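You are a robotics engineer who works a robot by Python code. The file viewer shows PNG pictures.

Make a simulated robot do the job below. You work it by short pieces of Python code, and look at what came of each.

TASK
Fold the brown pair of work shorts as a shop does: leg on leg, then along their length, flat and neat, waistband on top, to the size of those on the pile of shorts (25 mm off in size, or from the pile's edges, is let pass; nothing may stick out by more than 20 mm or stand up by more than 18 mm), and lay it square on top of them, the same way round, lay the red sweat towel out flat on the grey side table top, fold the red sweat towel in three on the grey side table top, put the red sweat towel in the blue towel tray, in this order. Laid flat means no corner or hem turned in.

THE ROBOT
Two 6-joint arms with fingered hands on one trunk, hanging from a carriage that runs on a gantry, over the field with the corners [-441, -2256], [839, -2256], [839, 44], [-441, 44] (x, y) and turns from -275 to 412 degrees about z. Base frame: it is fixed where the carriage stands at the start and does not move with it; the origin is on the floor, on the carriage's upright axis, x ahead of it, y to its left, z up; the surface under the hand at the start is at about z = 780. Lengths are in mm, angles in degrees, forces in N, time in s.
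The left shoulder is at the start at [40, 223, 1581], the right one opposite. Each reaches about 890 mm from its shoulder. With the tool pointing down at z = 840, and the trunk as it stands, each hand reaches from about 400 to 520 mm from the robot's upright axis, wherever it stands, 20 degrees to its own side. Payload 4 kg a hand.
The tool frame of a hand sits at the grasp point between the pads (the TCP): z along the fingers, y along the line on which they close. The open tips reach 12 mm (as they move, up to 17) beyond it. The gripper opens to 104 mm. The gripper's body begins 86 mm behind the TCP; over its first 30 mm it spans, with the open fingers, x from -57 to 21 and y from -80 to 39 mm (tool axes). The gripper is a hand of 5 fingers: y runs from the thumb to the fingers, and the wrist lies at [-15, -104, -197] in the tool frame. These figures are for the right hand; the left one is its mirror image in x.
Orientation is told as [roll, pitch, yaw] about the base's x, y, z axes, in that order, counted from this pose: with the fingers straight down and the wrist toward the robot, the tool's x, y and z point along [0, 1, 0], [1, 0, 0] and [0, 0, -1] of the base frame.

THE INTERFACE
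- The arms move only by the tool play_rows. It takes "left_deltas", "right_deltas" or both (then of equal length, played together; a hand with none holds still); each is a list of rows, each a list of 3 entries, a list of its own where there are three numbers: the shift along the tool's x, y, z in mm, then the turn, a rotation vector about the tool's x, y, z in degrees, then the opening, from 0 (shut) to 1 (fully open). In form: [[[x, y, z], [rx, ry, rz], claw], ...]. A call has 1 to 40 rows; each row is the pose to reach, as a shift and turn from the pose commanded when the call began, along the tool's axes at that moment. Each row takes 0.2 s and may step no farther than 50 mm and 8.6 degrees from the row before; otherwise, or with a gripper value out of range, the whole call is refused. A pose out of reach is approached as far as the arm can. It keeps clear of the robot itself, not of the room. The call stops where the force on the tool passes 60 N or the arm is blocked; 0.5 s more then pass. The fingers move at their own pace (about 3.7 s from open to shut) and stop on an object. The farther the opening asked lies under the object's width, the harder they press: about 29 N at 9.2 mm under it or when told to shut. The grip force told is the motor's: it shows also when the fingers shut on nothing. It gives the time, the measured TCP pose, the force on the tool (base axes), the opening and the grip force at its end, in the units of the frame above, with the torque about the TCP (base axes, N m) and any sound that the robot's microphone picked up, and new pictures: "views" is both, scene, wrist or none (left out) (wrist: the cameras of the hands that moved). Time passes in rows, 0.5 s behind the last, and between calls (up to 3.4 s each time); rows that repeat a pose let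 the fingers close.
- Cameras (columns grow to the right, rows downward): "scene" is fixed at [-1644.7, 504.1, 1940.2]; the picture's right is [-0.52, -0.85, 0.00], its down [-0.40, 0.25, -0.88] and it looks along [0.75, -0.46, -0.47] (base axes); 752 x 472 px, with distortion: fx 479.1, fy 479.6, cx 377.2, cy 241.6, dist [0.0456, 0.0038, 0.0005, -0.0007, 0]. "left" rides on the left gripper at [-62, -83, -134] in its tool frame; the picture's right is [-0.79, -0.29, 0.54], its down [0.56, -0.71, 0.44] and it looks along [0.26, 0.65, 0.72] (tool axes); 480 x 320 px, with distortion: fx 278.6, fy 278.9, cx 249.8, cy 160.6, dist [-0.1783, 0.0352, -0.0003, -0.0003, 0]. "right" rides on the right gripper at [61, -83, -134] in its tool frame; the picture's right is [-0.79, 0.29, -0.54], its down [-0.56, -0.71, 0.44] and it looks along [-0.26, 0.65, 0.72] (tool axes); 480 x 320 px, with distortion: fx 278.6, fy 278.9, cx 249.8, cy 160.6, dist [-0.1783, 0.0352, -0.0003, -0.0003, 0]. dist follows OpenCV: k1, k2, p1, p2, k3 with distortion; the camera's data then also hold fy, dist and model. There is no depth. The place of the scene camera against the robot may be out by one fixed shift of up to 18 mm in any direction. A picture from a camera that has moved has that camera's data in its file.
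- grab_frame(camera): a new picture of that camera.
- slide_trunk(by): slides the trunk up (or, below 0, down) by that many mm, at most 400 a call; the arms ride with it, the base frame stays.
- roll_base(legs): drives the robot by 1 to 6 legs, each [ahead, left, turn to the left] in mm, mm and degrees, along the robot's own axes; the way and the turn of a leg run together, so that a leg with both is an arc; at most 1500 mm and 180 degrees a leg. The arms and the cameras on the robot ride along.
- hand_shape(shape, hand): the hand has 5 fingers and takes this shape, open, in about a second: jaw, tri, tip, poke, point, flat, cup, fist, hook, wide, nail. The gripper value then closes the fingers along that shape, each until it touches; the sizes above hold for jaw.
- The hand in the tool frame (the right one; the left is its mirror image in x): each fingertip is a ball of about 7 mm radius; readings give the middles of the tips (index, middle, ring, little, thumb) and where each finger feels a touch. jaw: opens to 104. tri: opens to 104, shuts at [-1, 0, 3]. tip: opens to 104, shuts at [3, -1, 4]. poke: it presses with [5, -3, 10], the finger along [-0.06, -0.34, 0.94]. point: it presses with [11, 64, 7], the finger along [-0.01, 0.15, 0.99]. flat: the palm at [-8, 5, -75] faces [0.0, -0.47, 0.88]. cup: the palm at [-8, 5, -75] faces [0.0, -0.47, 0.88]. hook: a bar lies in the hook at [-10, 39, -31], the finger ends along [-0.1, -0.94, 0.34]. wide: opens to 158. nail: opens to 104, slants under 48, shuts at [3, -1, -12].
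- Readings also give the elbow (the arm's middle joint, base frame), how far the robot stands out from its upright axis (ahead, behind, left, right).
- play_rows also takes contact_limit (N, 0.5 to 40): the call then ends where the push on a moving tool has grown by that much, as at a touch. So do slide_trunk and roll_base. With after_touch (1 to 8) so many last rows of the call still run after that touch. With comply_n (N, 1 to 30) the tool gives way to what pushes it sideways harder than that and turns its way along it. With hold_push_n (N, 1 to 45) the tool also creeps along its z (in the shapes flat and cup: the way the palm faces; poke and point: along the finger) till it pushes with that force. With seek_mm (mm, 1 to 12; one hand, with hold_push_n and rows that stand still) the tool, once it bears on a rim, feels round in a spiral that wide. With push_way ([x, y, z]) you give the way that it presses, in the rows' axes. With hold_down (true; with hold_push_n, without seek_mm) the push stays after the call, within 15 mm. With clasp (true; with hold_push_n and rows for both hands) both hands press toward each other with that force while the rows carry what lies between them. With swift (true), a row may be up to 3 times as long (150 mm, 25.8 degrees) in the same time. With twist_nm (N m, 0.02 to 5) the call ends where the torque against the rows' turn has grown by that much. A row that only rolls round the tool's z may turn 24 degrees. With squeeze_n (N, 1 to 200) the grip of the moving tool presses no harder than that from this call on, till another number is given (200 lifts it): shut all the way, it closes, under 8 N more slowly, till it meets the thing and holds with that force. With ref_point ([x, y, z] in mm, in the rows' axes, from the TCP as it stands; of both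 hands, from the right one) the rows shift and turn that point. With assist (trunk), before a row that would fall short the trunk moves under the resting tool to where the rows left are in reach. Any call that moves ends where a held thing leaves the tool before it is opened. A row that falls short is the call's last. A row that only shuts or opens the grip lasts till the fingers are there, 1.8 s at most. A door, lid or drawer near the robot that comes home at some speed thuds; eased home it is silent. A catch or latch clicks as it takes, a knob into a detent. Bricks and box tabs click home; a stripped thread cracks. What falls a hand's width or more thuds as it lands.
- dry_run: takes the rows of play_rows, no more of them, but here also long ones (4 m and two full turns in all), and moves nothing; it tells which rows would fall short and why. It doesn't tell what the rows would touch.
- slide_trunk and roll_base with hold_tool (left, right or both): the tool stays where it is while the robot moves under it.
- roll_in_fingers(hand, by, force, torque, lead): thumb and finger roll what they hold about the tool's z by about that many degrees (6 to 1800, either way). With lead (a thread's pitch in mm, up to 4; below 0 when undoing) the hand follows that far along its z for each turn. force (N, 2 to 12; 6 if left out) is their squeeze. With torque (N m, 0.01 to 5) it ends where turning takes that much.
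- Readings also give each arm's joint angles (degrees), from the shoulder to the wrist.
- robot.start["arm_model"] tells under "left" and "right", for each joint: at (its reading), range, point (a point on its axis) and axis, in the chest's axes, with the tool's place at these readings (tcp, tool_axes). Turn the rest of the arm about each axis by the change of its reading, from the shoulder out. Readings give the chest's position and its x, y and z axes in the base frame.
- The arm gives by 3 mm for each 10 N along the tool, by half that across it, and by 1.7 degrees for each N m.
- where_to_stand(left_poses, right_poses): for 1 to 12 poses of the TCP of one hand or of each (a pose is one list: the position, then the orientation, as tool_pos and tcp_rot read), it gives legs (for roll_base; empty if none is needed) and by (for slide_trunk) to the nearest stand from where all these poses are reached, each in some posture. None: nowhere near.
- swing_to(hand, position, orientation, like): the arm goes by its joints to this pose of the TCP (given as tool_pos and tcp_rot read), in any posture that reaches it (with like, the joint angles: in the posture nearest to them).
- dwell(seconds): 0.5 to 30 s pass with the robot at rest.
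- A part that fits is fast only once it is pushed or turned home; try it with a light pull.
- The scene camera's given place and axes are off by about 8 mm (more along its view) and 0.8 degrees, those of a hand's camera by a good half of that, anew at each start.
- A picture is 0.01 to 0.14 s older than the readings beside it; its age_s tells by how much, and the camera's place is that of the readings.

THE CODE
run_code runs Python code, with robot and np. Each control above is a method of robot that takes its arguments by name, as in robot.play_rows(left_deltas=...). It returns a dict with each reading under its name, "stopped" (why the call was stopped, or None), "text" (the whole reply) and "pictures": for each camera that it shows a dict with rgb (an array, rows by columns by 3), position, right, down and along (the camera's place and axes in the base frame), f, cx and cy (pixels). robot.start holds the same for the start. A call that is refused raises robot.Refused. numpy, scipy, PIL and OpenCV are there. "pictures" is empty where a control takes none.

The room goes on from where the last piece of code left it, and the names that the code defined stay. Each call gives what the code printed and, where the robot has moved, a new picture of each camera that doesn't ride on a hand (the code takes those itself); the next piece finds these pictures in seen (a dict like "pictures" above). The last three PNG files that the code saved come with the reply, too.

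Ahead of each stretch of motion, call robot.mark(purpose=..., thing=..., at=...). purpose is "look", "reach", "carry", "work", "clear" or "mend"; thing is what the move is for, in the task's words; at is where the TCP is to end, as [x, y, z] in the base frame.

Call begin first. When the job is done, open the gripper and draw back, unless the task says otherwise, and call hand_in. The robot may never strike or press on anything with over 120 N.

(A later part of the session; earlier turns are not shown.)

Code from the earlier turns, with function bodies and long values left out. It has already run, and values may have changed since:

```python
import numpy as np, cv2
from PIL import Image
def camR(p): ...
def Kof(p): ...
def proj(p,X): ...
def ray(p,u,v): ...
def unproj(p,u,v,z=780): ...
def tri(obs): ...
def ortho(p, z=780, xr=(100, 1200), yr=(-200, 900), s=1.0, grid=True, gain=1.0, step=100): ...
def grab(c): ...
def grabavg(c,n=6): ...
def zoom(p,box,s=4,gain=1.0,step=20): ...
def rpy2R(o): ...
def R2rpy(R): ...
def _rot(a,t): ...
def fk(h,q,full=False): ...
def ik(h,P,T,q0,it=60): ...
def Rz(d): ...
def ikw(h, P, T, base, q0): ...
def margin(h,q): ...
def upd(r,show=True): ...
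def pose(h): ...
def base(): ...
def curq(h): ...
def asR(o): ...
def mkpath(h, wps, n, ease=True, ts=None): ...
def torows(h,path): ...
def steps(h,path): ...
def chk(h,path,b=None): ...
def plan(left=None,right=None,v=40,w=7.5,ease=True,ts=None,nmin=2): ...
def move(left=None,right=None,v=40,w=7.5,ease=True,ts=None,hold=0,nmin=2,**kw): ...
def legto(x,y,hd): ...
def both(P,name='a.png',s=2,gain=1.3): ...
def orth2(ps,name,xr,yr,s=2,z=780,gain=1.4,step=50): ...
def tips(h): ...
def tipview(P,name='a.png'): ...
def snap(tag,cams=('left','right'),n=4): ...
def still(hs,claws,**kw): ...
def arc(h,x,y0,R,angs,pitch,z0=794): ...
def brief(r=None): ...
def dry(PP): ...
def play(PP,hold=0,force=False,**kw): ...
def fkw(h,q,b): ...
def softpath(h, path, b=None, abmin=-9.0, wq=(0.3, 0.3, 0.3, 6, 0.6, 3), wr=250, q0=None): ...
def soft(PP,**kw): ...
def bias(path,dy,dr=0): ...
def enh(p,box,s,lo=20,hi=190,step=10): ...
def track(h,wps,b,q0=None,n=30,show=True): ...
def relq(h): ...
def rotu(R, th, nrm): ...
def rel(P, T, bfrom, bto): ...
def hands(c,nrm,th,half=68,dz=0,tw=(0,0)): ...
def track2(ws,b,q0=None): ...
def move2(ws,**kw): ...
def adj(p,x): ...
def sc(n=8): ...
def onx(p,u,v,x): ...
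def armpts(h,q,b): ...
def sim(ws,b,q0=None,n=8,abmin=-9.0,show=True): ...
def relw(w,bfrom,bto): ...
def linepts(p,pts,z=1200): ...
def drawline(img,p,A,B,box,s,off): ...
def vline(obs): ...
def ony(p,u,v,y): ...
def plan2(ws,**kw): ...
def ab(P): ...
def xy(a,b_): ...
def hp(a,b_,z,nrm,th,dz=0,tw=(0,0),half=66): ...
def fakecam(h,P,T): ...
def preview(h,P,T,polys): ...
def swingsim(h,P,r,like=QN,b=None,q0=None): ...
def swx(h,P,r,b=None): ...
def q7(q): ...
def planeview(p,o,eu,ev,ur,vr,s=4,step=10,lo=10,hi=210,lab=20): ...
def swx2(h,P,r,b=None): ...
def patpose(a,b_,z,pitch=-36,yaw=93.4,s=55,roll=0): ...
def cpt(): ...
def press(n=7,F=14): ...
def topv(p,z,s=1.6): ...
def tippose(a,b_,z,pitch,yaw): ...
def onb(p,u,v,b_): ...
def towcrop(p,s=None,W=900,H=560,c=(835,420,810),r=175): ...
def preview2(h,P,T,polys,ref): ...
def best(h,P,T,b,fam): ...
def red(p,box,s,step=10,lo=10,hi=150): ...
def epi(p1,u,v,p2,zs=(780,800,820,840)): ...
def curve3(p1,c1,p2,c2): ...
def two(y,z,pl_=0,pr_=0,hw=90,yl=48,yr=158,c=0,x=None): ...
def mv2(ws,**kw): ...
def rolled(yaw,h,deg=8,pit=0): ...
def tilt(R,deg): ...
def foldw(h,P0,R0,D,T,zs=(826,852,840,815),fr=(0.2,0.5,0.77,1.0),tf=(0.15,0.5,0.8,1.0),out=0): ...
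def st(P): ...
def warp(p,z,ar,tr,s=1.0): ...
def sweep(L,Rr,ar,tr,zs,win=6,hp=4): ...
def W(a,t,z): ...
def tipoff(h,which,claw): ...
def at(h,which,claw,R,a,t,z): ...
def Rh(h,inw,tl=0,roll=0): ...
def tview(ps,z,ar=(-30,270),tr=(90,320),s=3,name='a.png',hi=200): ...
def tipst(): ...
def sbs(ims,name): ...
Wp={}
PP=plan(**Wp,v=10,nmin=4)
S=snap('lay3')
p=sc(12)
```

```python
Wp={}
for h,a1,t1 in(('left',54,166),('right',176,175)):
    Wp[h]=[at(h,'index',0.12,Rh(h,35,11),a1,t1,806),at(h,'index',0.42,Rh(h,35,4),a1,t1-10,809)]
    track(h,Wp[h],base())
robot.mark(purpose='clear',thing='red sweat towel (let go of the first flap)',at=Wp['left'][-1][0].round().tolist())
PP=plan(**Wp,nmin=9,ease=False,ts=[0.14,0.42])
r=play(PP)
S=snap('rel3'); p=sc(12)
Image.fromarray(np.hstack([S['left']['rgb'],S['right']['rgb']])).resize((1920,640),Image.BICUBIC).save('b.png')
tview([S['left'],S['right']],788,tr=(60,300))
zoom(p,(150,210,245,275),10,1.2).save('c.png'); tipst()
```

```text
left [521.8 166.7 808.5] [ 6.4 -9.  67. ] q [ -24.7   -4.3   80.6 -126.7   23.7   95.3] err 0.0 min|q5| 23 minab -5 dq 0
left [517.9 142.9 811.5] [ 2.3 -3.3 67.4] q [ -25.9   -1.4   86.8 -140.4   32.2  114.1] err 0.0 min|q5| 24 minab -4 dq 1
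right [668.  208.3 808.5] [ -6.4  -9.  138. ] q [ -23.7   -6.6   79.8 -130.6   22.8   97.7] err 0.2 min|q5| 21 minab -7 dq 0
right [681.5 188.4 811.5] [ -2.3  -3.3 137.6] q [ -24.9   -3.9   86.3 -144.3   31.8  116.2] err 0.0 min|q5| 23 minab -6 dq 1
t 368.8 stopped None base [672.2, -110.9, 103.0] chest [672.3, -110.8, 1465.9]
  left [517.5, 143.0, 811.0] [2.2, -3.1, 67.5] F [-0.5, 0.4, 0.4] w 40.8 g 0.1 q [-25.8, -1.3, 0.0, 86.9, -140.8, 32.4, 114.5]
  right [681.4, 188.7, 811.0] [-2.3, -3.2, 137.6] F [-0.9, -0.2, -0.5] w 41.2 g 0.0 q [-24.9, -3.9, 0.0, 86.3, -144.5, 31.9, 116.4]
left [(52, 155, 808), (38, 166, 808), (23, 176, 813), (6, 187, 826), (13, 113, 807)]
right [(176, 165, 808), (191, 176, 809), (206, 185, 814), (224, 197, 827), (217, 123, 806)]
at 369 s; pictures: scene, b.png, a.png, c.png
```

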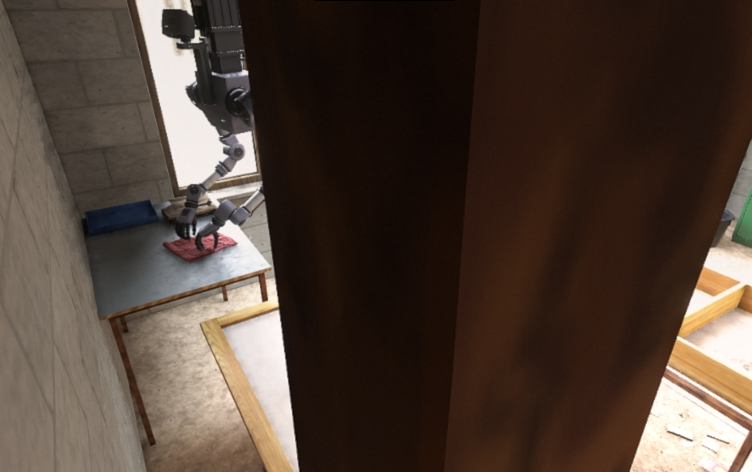

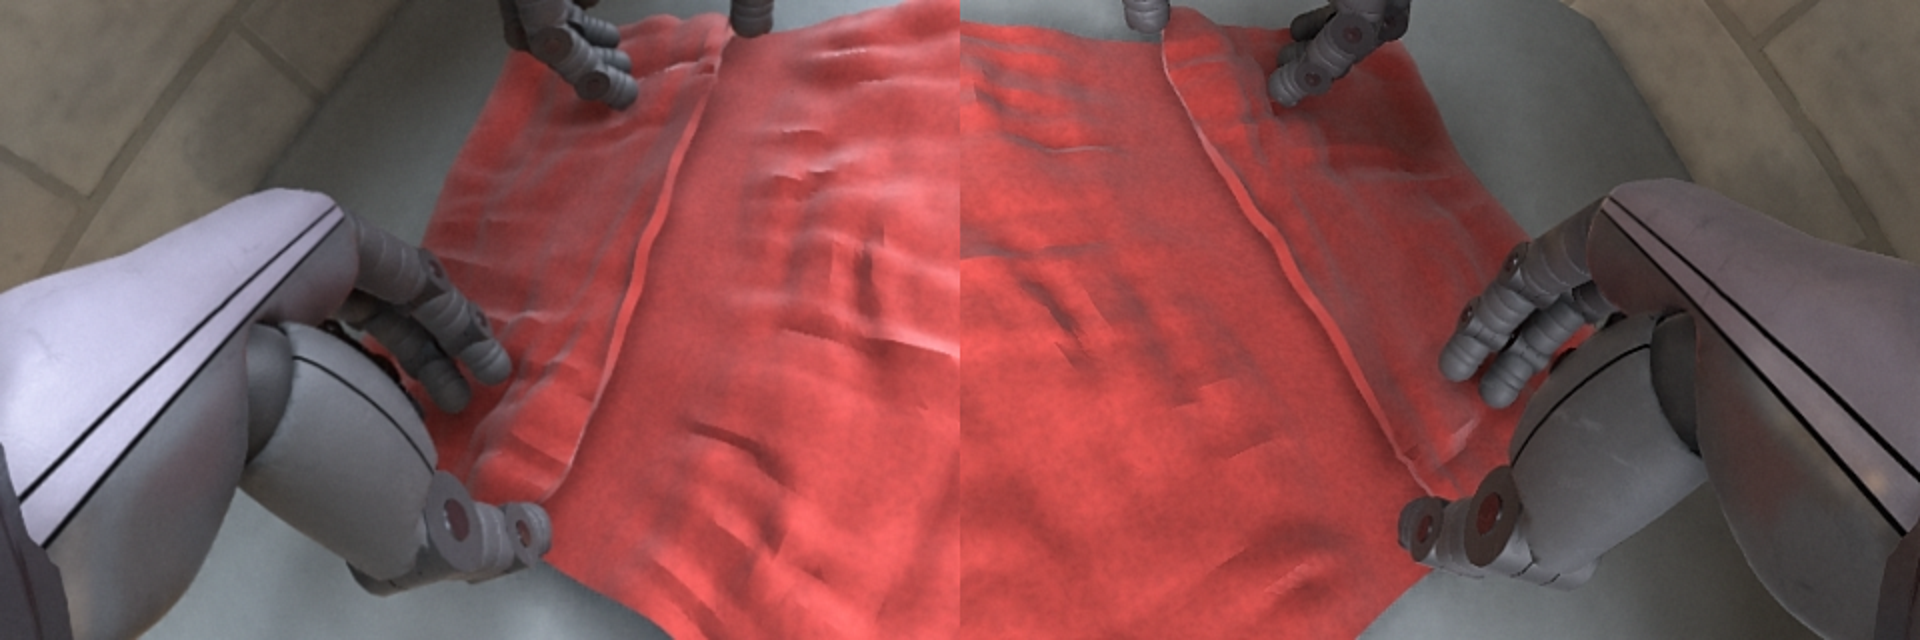

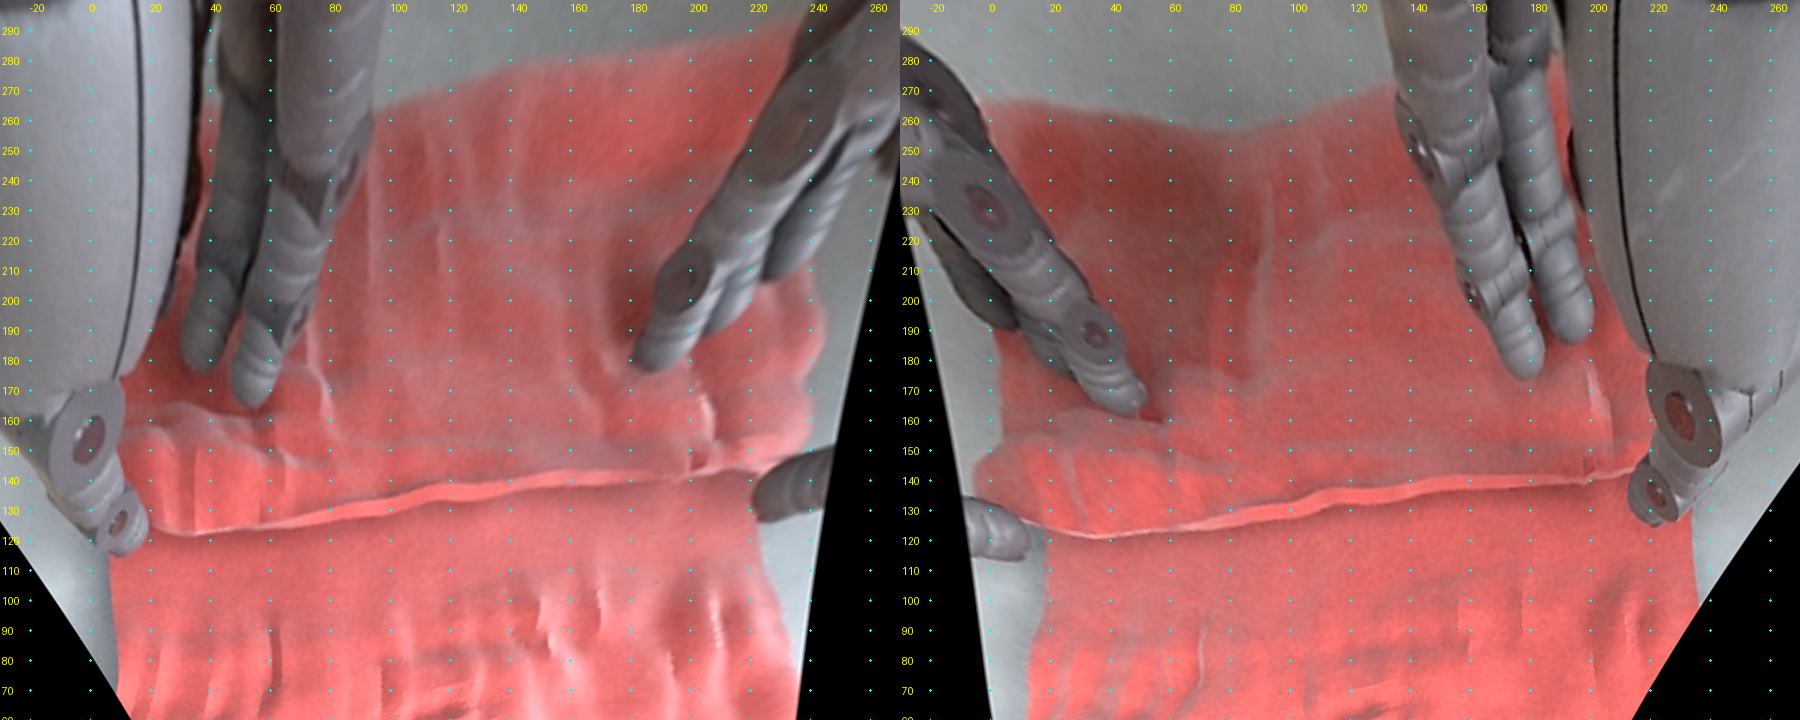

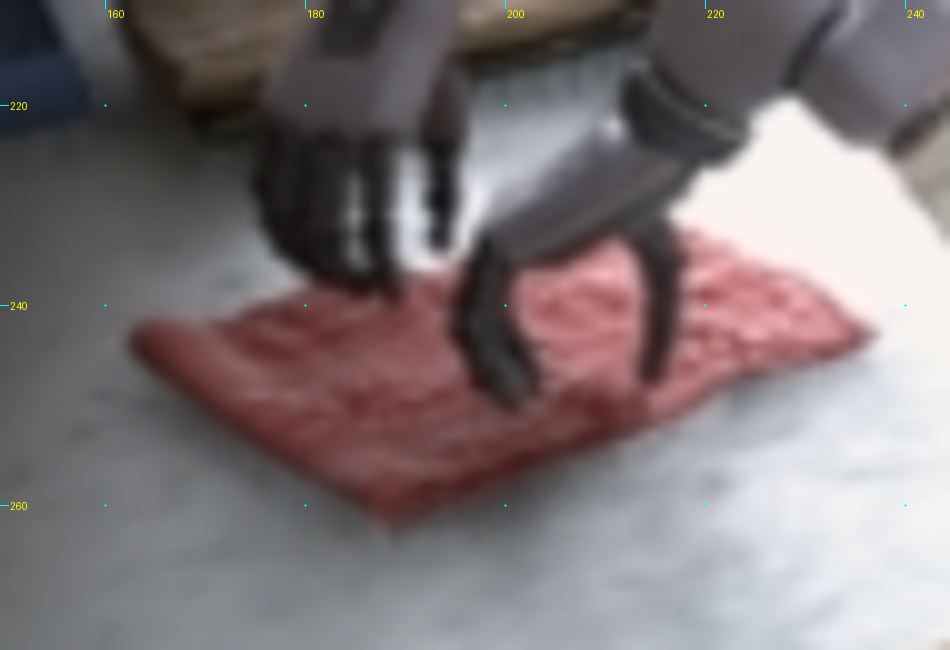

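```python
tview([p],784,tr=(-30,300),ar=(-40,280),s=2.5,name='a.png',hi=255)
for h,a0,t0 in(('left',32,20),('right',208,31)):
    for inw in (30,35):
        R=Rh(h,inw,5)
        print(inw); track(h,[(W(a0,t0+50,835),R,0),(W(a0,t0,795),R,0),(W(a0,t0+50,850),Rh(h,inw,3),0),(W(a0,t0+110,880),Rh(h,inw,0),0),(W(a0,t0+200,815),Rh(h,inw+5,-6),0)],base())
```

```text
30
left [534.1  78.3 835. ] [ 2.5 -4.3 72.4] q [ -38.8   -3.4   96.2 -138.7   26.3  113.2] err 0.0 min|q5| 26 minab -3 dq 0
left [544.9  29.5 795. ] [ 2.5 -4.3 72.4] q [ -41.8   -6.9   84.3 -111.2   17.7   79.9] err 0.1 min|q5| 18 minab -7 dq 1
left [534.1  78.3 850. ] [ 1.5 -2.6 72.5] q [ -39.3   -2.7  101.4 -145.8   31.6  122.1] err 0.1 min|q5| 18 minab -7 dq 2
left [521.1 136.8 880. ] [ 0.   0.  72.5] q [ -30.2   -1.8  106.6 -156.2   46.4  136.2] err 0.0 min|q5| 32 minab -3 dq 1
left [501.6 224.7 815. ] [-3.4  4.9 67.4] q [  -8.6   -0.5   79.6 -153.    48.9  131.5] err 0.0 min|q5| 47 minab -2 dq 1
35
left [534.1  78.3 835. ] [ 2.9 -4.1 67.4] q [ -38.    -2.4   95.9 -136.4   29.5  108.2] err 0.0 min|q5| 29 minab -2 dq 0
left [544.9  29.5 795. ] [ 2.9 -4.1 67.4] q [ -41.1   -5.3   84.8 -114.2   21.2   80.6] err 0.0 min|q5| 21 minab -5 dq 1
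left [534.1  78.3 850. ] [ 1.7 -2.5 67.5] q [ -38.4   -1.7  100.9 -142.8   34.4  116.6] err 0.1 min|q5| 22 minab -5 dq 2
left [521.1 136.8 880. ] [ 0.   0.  67.5] q [ -29.2   -0.6  105.6 -152.6   48.5  130.8] err 0.0 min|q5| 35 minab -2 dq 1
left [501.6 224.7 815. ] [-3.9  4.6 62.3] q [  -7.5    0.1   77.9 -149.6   50.8  125.4] err 0.0 min|q5| 49 minab -1 dq 1
30
right [703.5 127.1 835. ] [ -2.5  -4.3 132.6] q [ -37.6   -4.8   96.1 -142.1   26.6  115.9] err 0.0 min|q5| 27 minab -5 dq 0
right [714.4  78.3 795. ] [ -2.5  -4.3 132.6] q [ -40.7   -8.    84.1 -115.    17.1   83.5] err 0.1 min|q5| 17 minab -8 dq 2
right [703.5 127.1 850. ] [ -1.5  -2.6 132.5] q [ -38.1   -4.3  101.2 -148.7   32.   124. ] err 0.1 min|q5| 17 minab -8 dq 2
right [690.6 185.7 880. ] [  0.    0.  132.5] q [ -28.9   -3.4  106.  -158.3   46.8  137.3] err 0.0 min|q5| 33 minab -4 dq 1
right [671.1 273.5 815. ] [  3.4   4.9 137.6] q [  -7.2   -1.3   78.4 -154.4   48.5  132.9] err 0.0 min|q5| 47 minab -3 dq 1
35
right [703.5 127.1 835. ] [ -2.9  -4.1 137.6] q [ -36.8   -3.8   95.7 -139.4   29.6  110.6] err 0.0 min|q5| 30 minab -4 dq 0
right [714.4  78.3 795. ] [ -2.9  -4.1 137.6] q [ -40.    -6.5   84.6 -117.6   20.7   83.8] err 0.0 min|q5| 21 minab -6 dq 1
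right [703.5 127.1 850. ] [ -1.7  -2.5 137.5] q [ -37.2   -3.3  100.7 -145.4   34.8  118.4] err 0.1 min|q5| 21 minab -6 dq 2
right [690.6 185.7 880. ] [  0.    0.  137.5] q [ -27.9   -2.2  105.  -154.7   48.8  131.9] err 0.0 min|q5| 35 minab -3 dq 1
right [671.1 273.5 815. ] [  3.9   4.6 142.7] q [  -6.1   -0.7   76.7 -150.9   50.3  126.8] err 0.0 min|q5| 49 minab -2 dq 1
at 369 s; pictures: a.png
```

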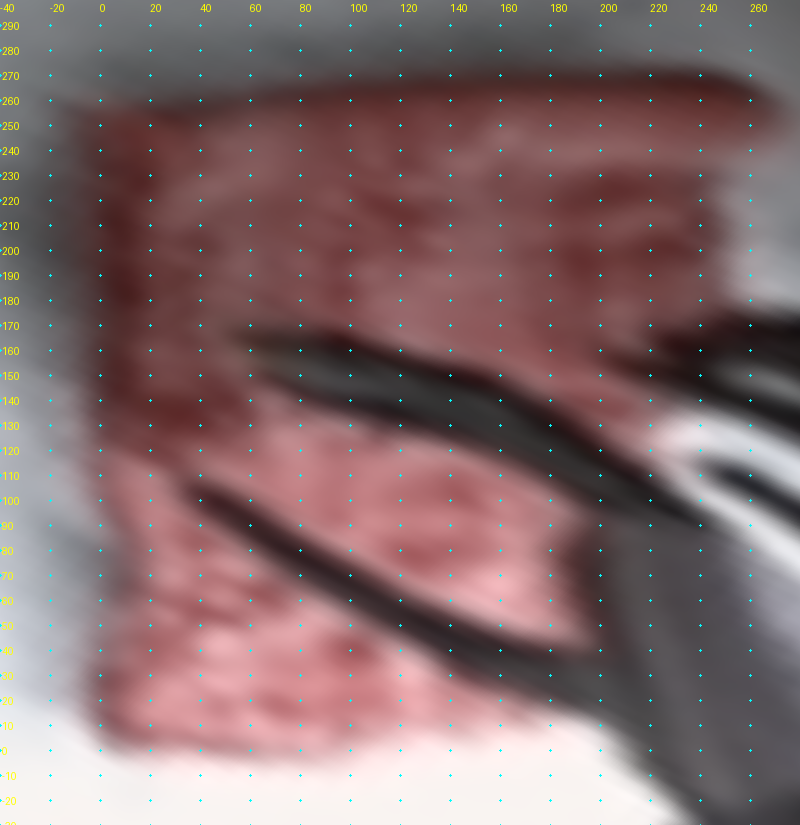

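```python
def Rp(h,inw,pit=0,roll=0): return rolled(102.5+(inw if h=='right' else -inw),h,roll,pit)
Wp={}
for h,a0,t0 in(('left',32,20),('right',208,31)):
    R=Rp(h,32,-4.5,1)
    Wp[h]=[(W(a0,t0+75,828),R,0.44),(W(a0,t0,812),R,0.44)]
    track(h,Wp[h],base())
robot.mark(purpose='reach',thing='red sweat towel (near corners)',at=W(32,20,795).round().tolist())
PP=plan(**Wp,v=24,nmin=6)
print(len(PP['left']),dry(PP))
r=play(PP)
S=snap('near1'); p=sc(12)
Image.fromarray(np.hstack([S['left']['rgb'],S['right']['rgb']])).resize((1920,640),Image.BICUBIC).save('b.png')
tview([S['left'],S['right']],782,tr=(-50,200),hi=255)
tview([p],786,tr=(-30,300),ar=(-40,280),s=2,name='c.png',hi=255); tipst()
```

```text
left [528.7 102.7 828. ] [ 1.  -4.5 70.5] q [ -33.9   -2.    93.  -137.5   29.6  113.5] err 0.0 min|q5| 30 minab -2 dq 0
left [544.9  29.5 812. ] [ 1.  -4.5 70.5] q [ -43.    -4.7   89.3 -118.4   22.    89.4] err 0.0 min|q5| 22 minab -5 dq 1
right [698.1 151.5 828. ] [ -1.   -4.5 134.5] q [ -32.7   -3.3   92.7 -140.4   29.7  115.9] err 0.0 min|q5| 30 minab -4 dq 0
right [714.4  78.3 812. ] [ -1.   -4.5 134.5] q [ -41.9   -6.    89.2 -122.    21.7   92.6] err 0.0 min|q5| 22 minab -6 dq 1
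7 []
t 370.6 stopped None base [672.2, -110.9, 103.0] chest [672.3, -111.0, 1466.0]
  left [544.7, 29.2, 812.4] [1.0, -4.4, 70.5] F [-0.5, 0.5, 0.5] w 44.8 g 0.0 q [-42.9, -4.7, 0.0, 89.5, -118.9, 22.1, 89.9]
  right [715.0, 77.6, 812.5] [-0.8, -4.3, 134.8] F [-0.8, -0.3, -0.2] w 44.8 g 0.0 q [-41.9, -5.7, 0.0, 89.5, -122.7, 22.3, 93.7]
left [(55, 42, 811), (39, 51, 810), (24, 60, 815), (6, 70, 828), (16, -6, 807)]
right [(186, 52, 810), (201, 61, 811), (217, 71, 815), (234, 81, 827), (224, 4, 807)]
at 371 s; pictures: scene, b.png, a.png, c.png
```

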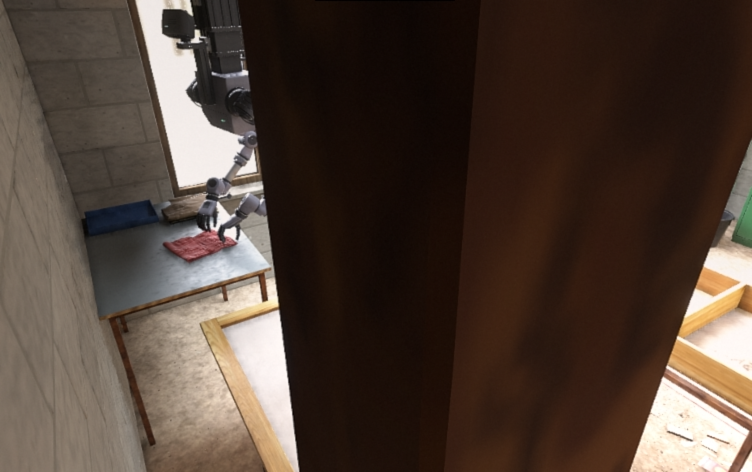

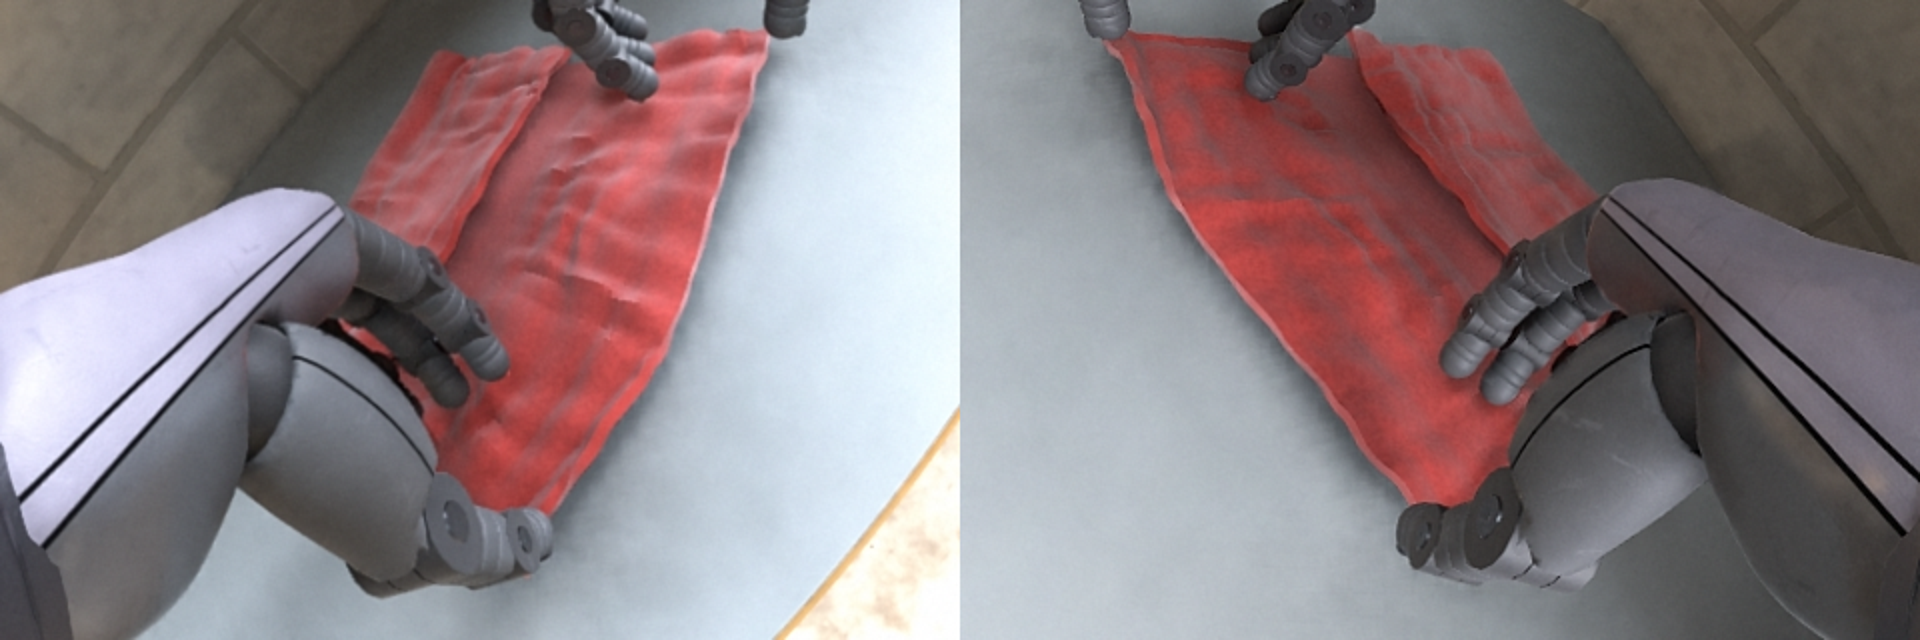

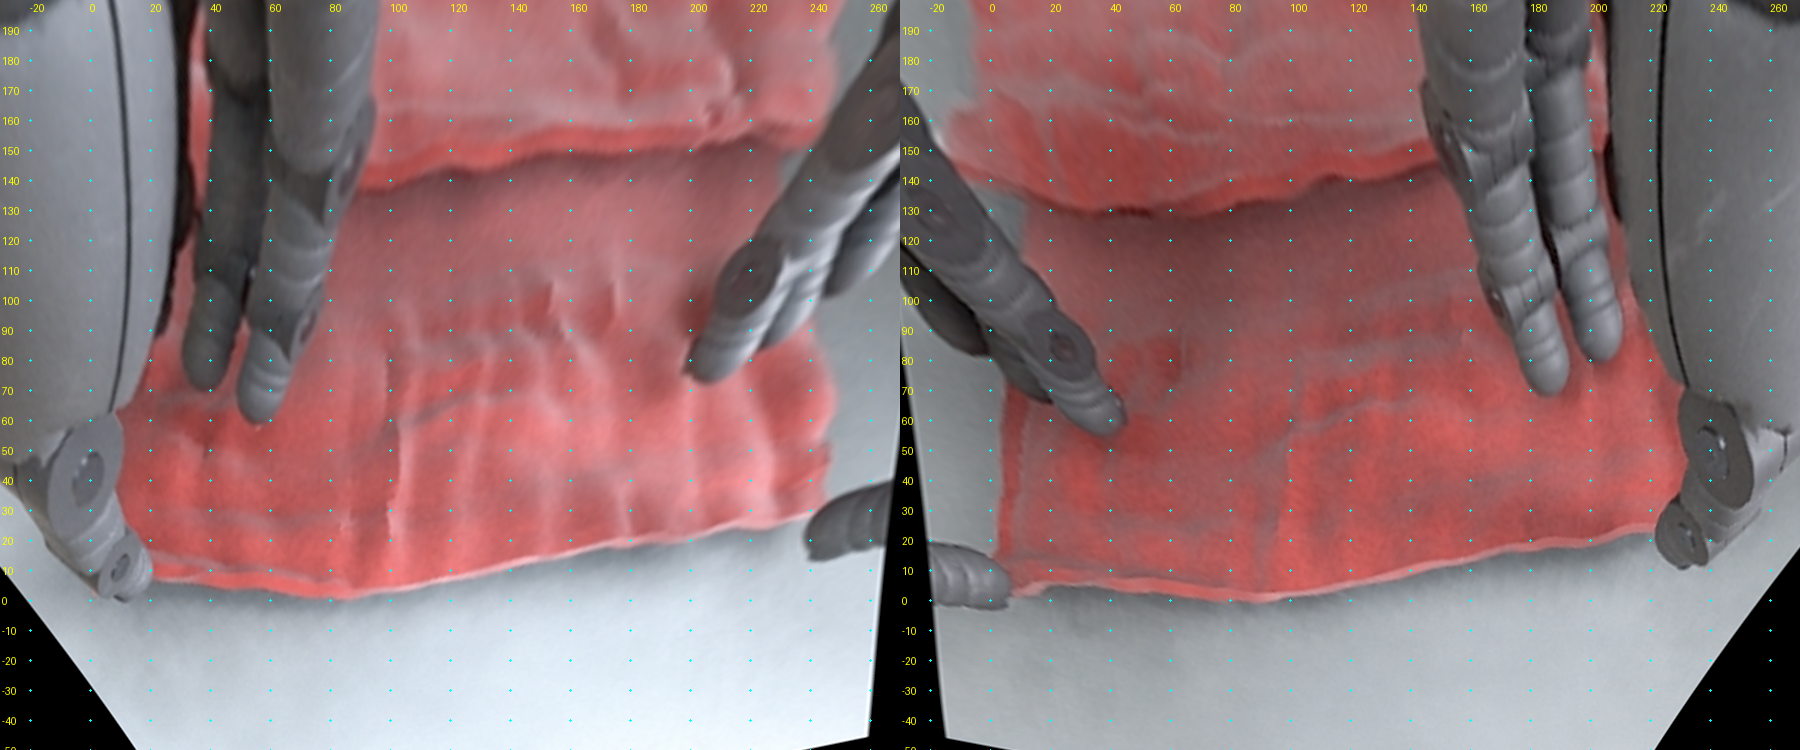

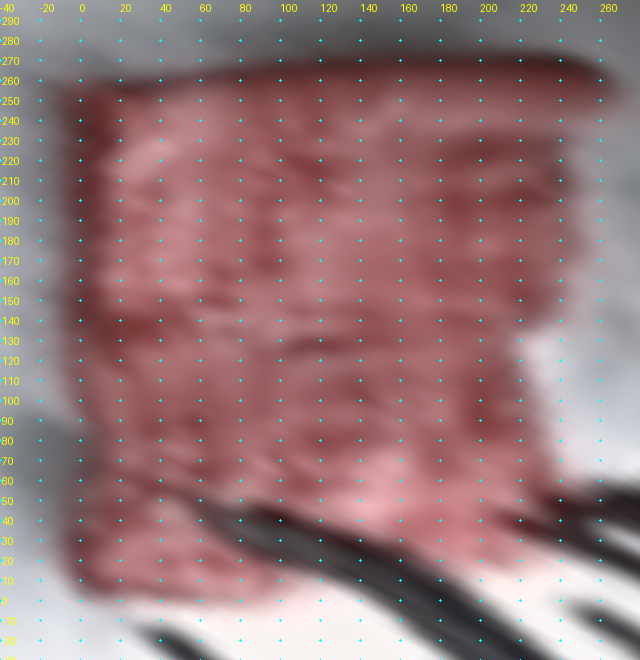

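```python
Wp={}
for h,a0,t0 in(('left',33,22),('right',209,42)):
    R=Rp(h,32,-4.5,1)
    Wp[h]=[(W(a0,t0,803),R,0.44),(W(a0,t0,794),R,0.44)]
PP=plan(**Wp,v=7,nmin=4)
r=play(PP); tipst()
r=still(['left','right'],[0.44]*4+list(np.linspace(0.44,0,11)[1:])+[0],hold_push_n=9)
tipst()
S=snap('near2'); p=sc(12)
Image.fromarray(np.hstack([S['left']['rgb'],S['right']['rgb']])).resize((1920,640),Image.BICUBIC).save('b.png')
tview([S['left'],S['right']],786,tr=(-30,170),hi=255)
```

```text
t 372.1 stopped None base [672.2, -110.9, 103.0] chest [672.3, -110.9, 1466.2]
  left [545.5, 32.1, 795.0] [0.9, -4.8, 70.5] F [-0.5, 0.1, 5.3] w 45.2 g 0.0 q [-40.8, -5.6, 0.0, 84.1, -111.7, 20.6, 81.4]
  right [712.1, 90.1, 795.6] [-1.1, -4.7, 134.1] F [-0.6, -1.6, 8.9] w 45.6 g 0.0 q [-38.7, -6.2, 0.0, 84.1, -117.7, 20.1, 88.1]
left [(57, 44, 794), (41, 54, 793), (25, 63, 798), (7, 72, 811), (17, -4, 789)]
right [(186, 65, 793), (201, 74, 795), (218, 83, 799), (234, 94, 810), (224, 17, 790)]
t 378.2 stopped None base [672.2, -110.9, 103.0] chest [672.1, -110.5, 1466.0]
  left [546.3, 34.4, 792.2] [0.9, -5.3, 70.6] F [1.0, 1.2, 9.6] w 8.4 g 29.2 q [-40.4, -6.0, 0.0, 82.9, -108.9, 20.4, 78.1]
  right [710.4, 92.9, 791.9] [-1.1, -5.4, 134.2] F [-3.0, 0.3, 10.2] w 10.0 g 28.8 q [-38.1, -6.7, 0.0, 82.4, -113.6, 19.6, 83.4]
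left [(46, 31, 790), (33, 40, 790), (17, 45, 792), (1, 55, 805), (35, 22, 792)]
right [(195, 53, 790), (209, 62, 791), (226, 68, 793), (241, 75, 806), (208, 44, 791)]
at 378 s; pictures: scene, b.png, a.png
```

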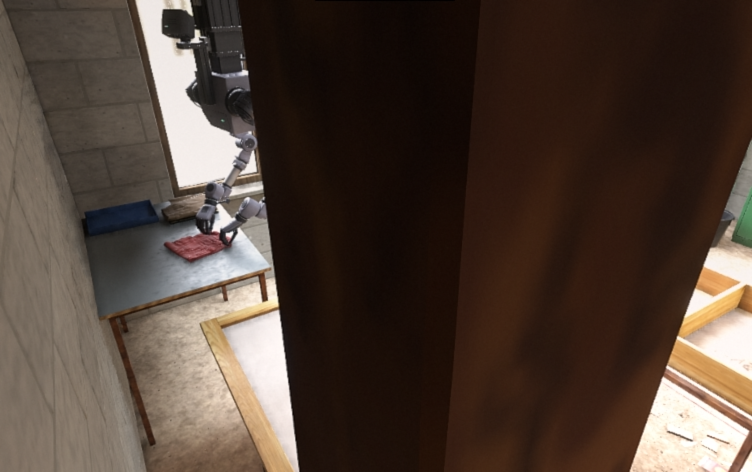

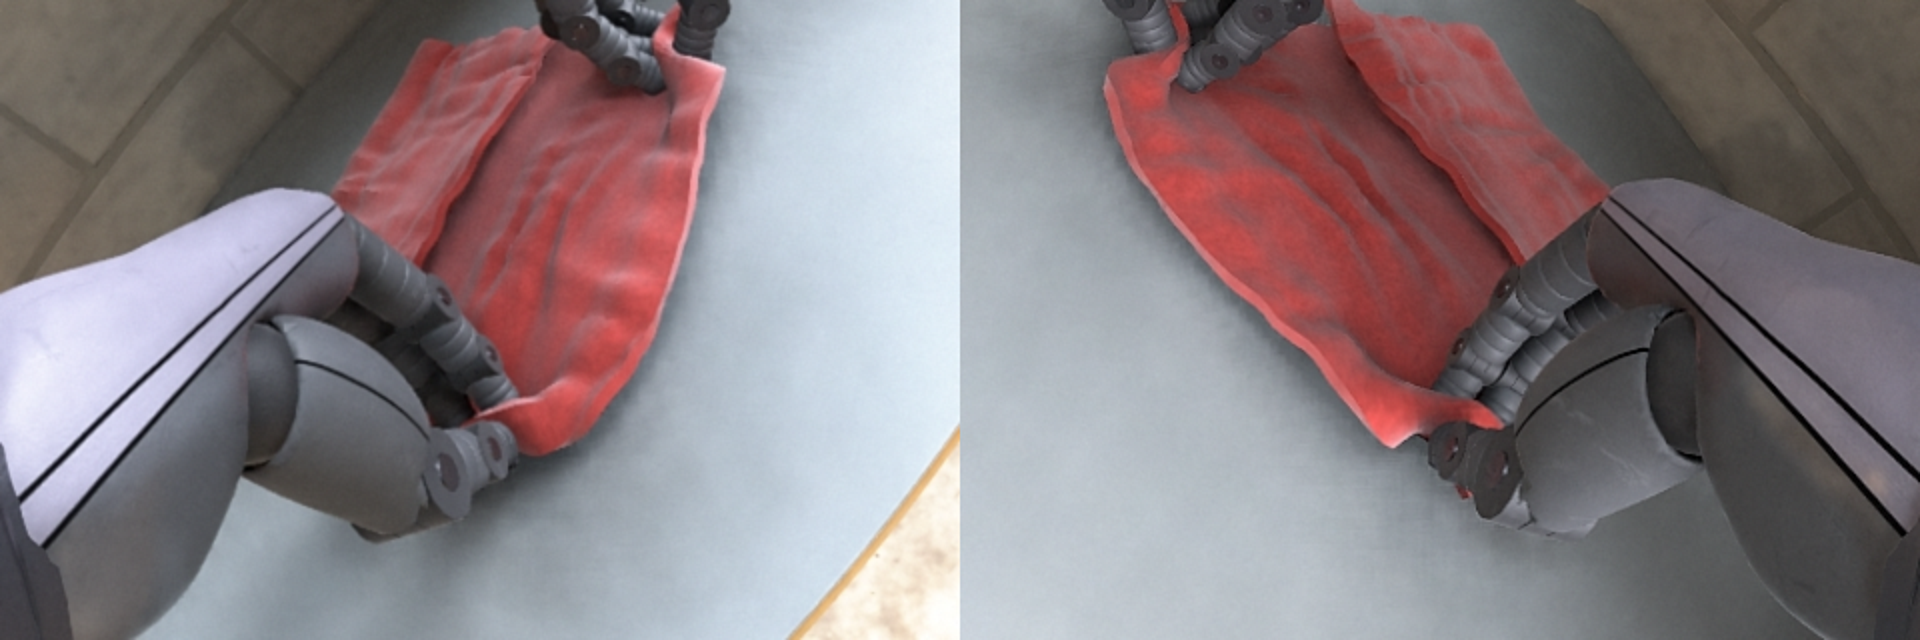

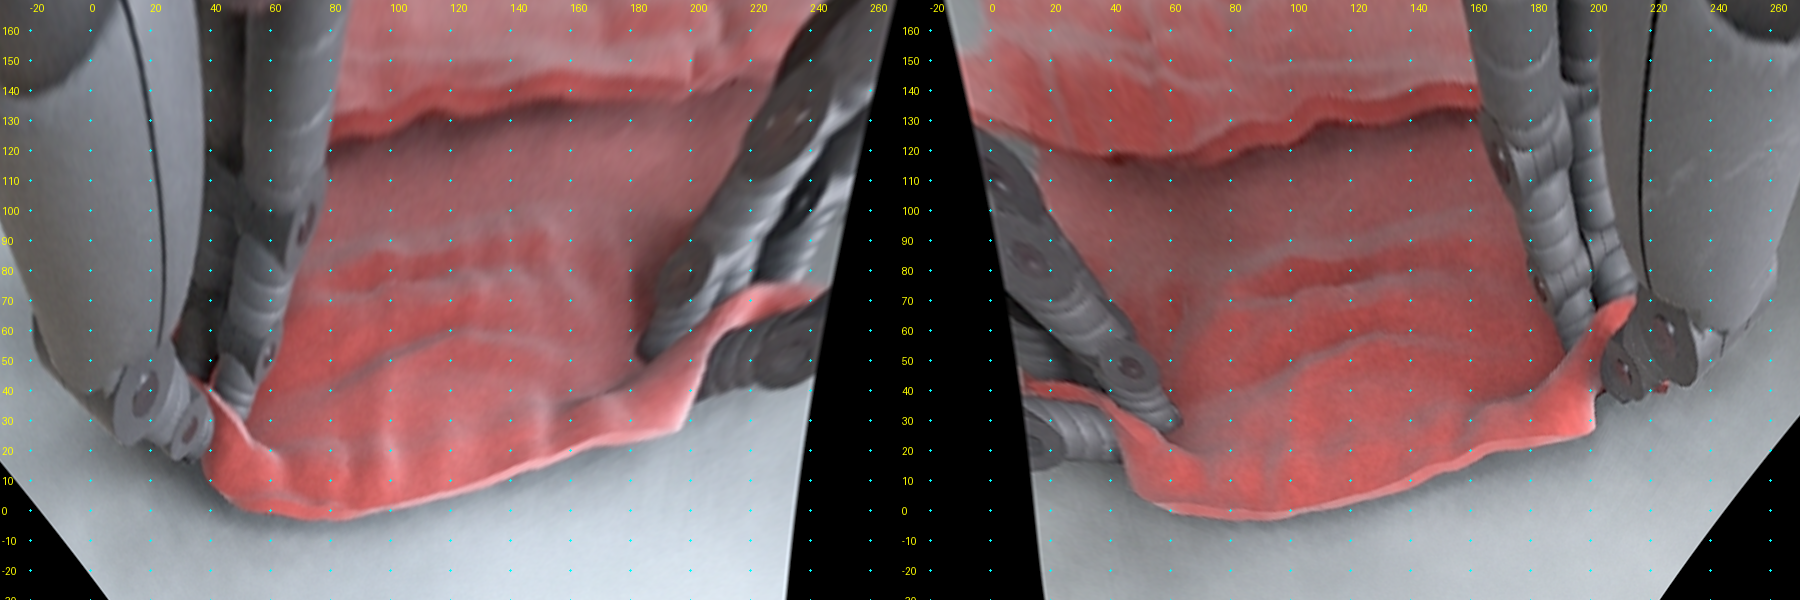

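```python
Wp={}
for h,a0,a1,t0,t1 in(('left',34,30,23,196),('right',207,209,45,211)):
    tm=(t0+t1)/2
    Wp[h]=[(W(a0,t0+30,829),Rp(h,32,-3,1),0),(W((a0+a1)/2,tm,866),Rh(h,32,0),0),(W(a1,t1-33,853),Rh(h,33,-3),0),(W(a1,t1,820),Rh(h,34,-6),0)]
    track(h,Wp[h],base())
robot.mark(purpose='work',thing='red sweat towel (fold the near third over)',at=Wp['left'][-1][0].round().tolist())
PP=plan(**Wp,v=18,nmin=14)
print(len(PP['left']),dry(PP))
r=play(PP); tipst()
S=snap('fold2'); p=sc(12)
Image.fromarray(np.hstack([S['left']['rgb'],S['right']['rgb']])).resize((1920,640),Image.BICUBIC).save('b.png')
tview([S['left'],S['right']],792,tr=(90,310),hi=220)
zoom(p,(150,210,245,275),10,1.2).save('c.png')
```

```text
left [539.7  62.1 829. ] [ 1.  -3.  70.5] q [ -39.7   -3.    95.5 -136.7   27.9  110.6] err 0.0 min|q5| 21 minab -6 dq 1
left [525.5 116.8 866. ] [ 0.   0.  70.5] q [ -32.5   -1.5  104.4 -152.8   43.2  131.1] err 0.0 min|q5| 28 minab -3 dq 1
left [512.  168.6 853. ] [-1.6  2.5 69.5] q [ -21.6   -0.6   97.  -154.5   49.3  134.4] err 0.0 min|q5| 43 minab -1 dq 0
left [504.9 200.8 820. ] [-3.4  5.  68.4] q [ -13.    -0.4   84.6 -153.6   49.   132.9] err 0.0 min|q5| 49 minab -1 dq 0
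right [703.9 121.  829. ] [ -1.   -3.  134.5] q [ -37.    -4.    95.1 -141.3   29.1  115.4] err 0.1 min|q5| 20 minab -7 dq 1
right [693.4 173.  866. ] [  0.    0.  134.5] q [ -30.    -3.   103.4 -155.3   44.2  132.9] err 0.0 min|q5| 30 minab -4 dq 1
right [683.5 222.  853. ] [  1.6   2.5 135.5] q [ -19.7   -1.9   95.7 -156.6   49.5  135.8] err 0.0 min|q5| 44 minab -3 dq 0
right [676.4 254.2 820. ] [  3.4   5.  136.6] q [ -11.    -1.4   83.  -155.3   48.8  134.4] err 0.0 min|q5| 49 minab -2 dq 0
17 []
t 382.1 stopped None base [672.2, -110.9, 103.0] chest [672.3, -110.9, 1466.0]
  left [504.9, 199.3, 814.8] [-3.2, 5.4, 68.3] F [0.7, 0.7, 0.5] w 7.2 g 28.4 q [-12.7, -0.6, 0.0, 83.5, -154.1, 48.5, 132.7]
  right [677.5, 252.3, 815.0] [3.5, 5.5, 136.6] F [-2.1, -0.9, -0.1] w 4.0 g 29.4 q [-10.8, -1.3, 0.0, 82.0, -155.4, 48.5, 134.5]
left [(43, 201, 810), (28, 209, 810), (12, 214, 811), (-3, 227, 823), (30, 193, 815)]
right [(196, 216, 810), (211, 224, 809), (228, 228, 812), (243, 240, 824), (211, 205, 814)]
at 382 s; pictures: scene, b.png, a.png, c.png
```

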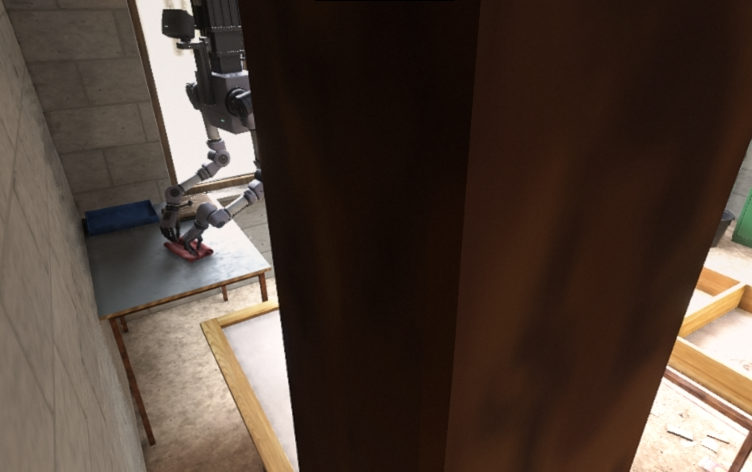

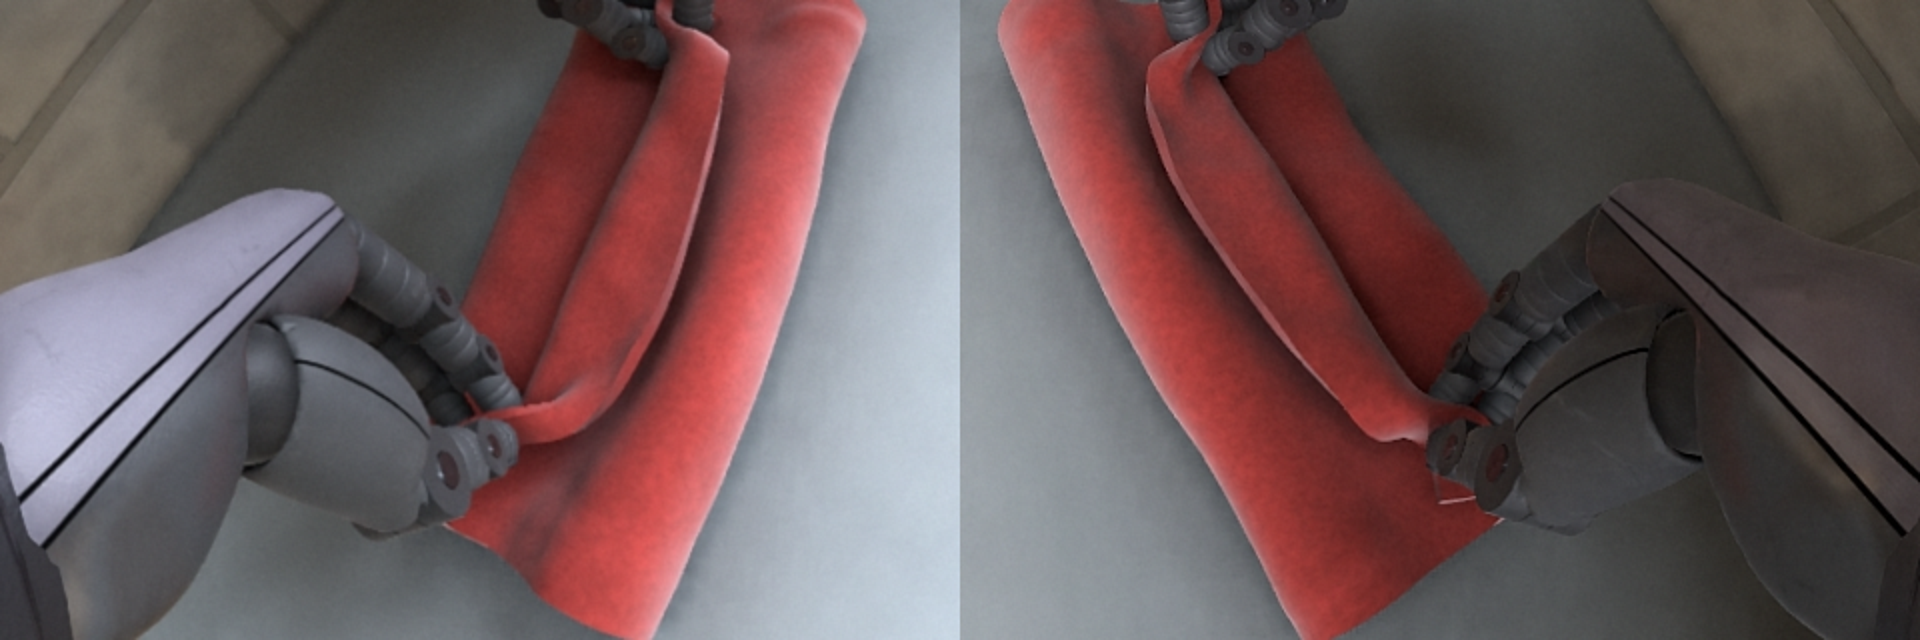

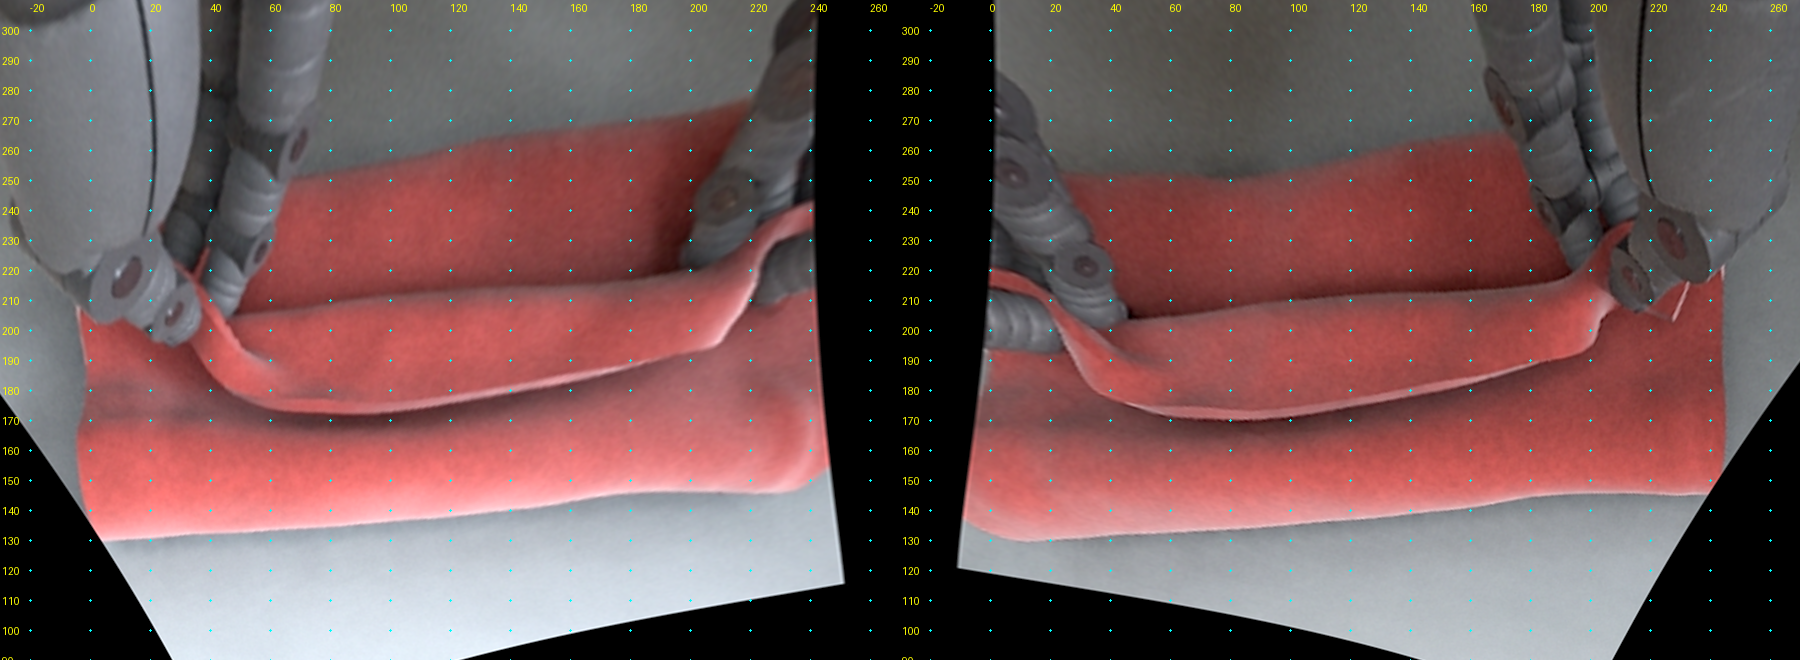

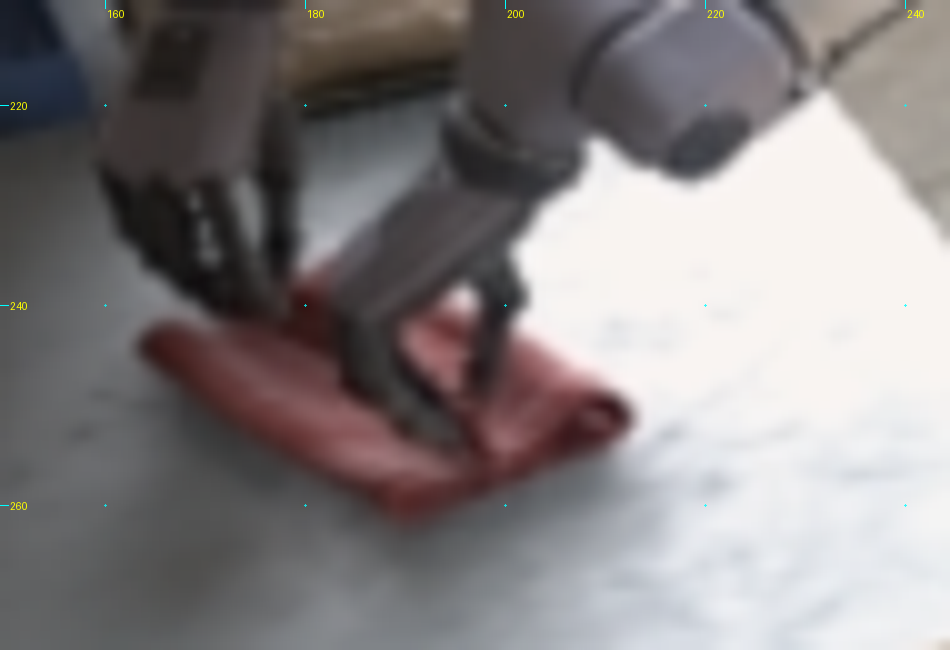

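```python
Wp={}
for h,a0,t0,a1,t1 in(('left',30,193,48,150),('right',211,205,190,163)):
    Wp[h]=[at(h,'thumb',0.25,Rh(h,33,-4),(a0*2+a1)/3-(8 if h=='left' else -8),t0-12,819),at(h,'thumb',0.7,Rh(h,31,0),a1,t1,822)]
    track(h,Wp[h],base())
robot.mark(purpose='clear',thing='red sweat towel (let go of the second flap)',at=Wp['left'][-1][0].round().tolist())
PP=plan(**Wp,nmin=13,ease=False,ts=[0.27,0.7])
r=play(PP); tipst()
S=snap('rel4'); p=sc(12)
Image.fromarray(np.hstack([S['left']['rgb'],S['right']['rgb']])).resize((1920,640),Image.BICUBIC).save('b.png')
tview([S['left'],S['right']],798,tr=(90,310),hi=220)
zoom(p,(150,210,245,275),10,1.2).save('c.png')
```

```text
left [513.3 205.1 821. ] [-2.2  3.4 69.4] q [ -13.8   -1.9   84.9 -154.8   46.3  132.7] err 0.0 min|q5| 46 minab -2 dq 0
left [546.3 201.5 825.2] [ 0.   0.  71.5] q [ -18.    -7.1   87.2 -158.3   40.1  131.3] err 0.0 min|q5| 40 minab -7 dq 0
right [668.5 251.9 821. ] [  2.2   3.4 135.6] q [ -12.3   -2.8   83.7 -156.4   46.1  134.3] err 0.0 min|q5| 46 minab -3 dq 0
right [638.  235.1 825.2] [  0.    0.  133.5] q [ -16.2   -8.3   85.8 -160.6   39.9  133.3] err 0.0 min|q5| 40 minab -8 dq 0
t 385.2 stopped None base [672.2, -110.9, 103.0] chest [672.3, -110.9, 1466.0]
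  left [546.3, 201.6, 825.6] [-0.2, 0.4, 71.3] F [-0.5, 0.2, 0.6] w 66.4 g 0.0 q [-17.8, -7.1, 0.0, 87.3, -158.6, 40.8, 131.6]
  right [638.2, 234.1, 825.0] [0.0, 0.1, 133.8] F [-0.6, -0.2, 0.1] w 69.6 g 0.1 q [-16.3, -8.2, 0.0, 85.9, -160.4, 40.1, 133.0]
left [(99, 217, 821), (83, 227, 821), (66, 238, 824), (47, 247, 837), (50, 154, 823)]
right [(138, 231, 821), (154, 240, 821), (171, 251, 823), (191, 262, 837), (190, 163, 822)]
at 385 s; pictures: scene, b.png, a.png, c.png
```

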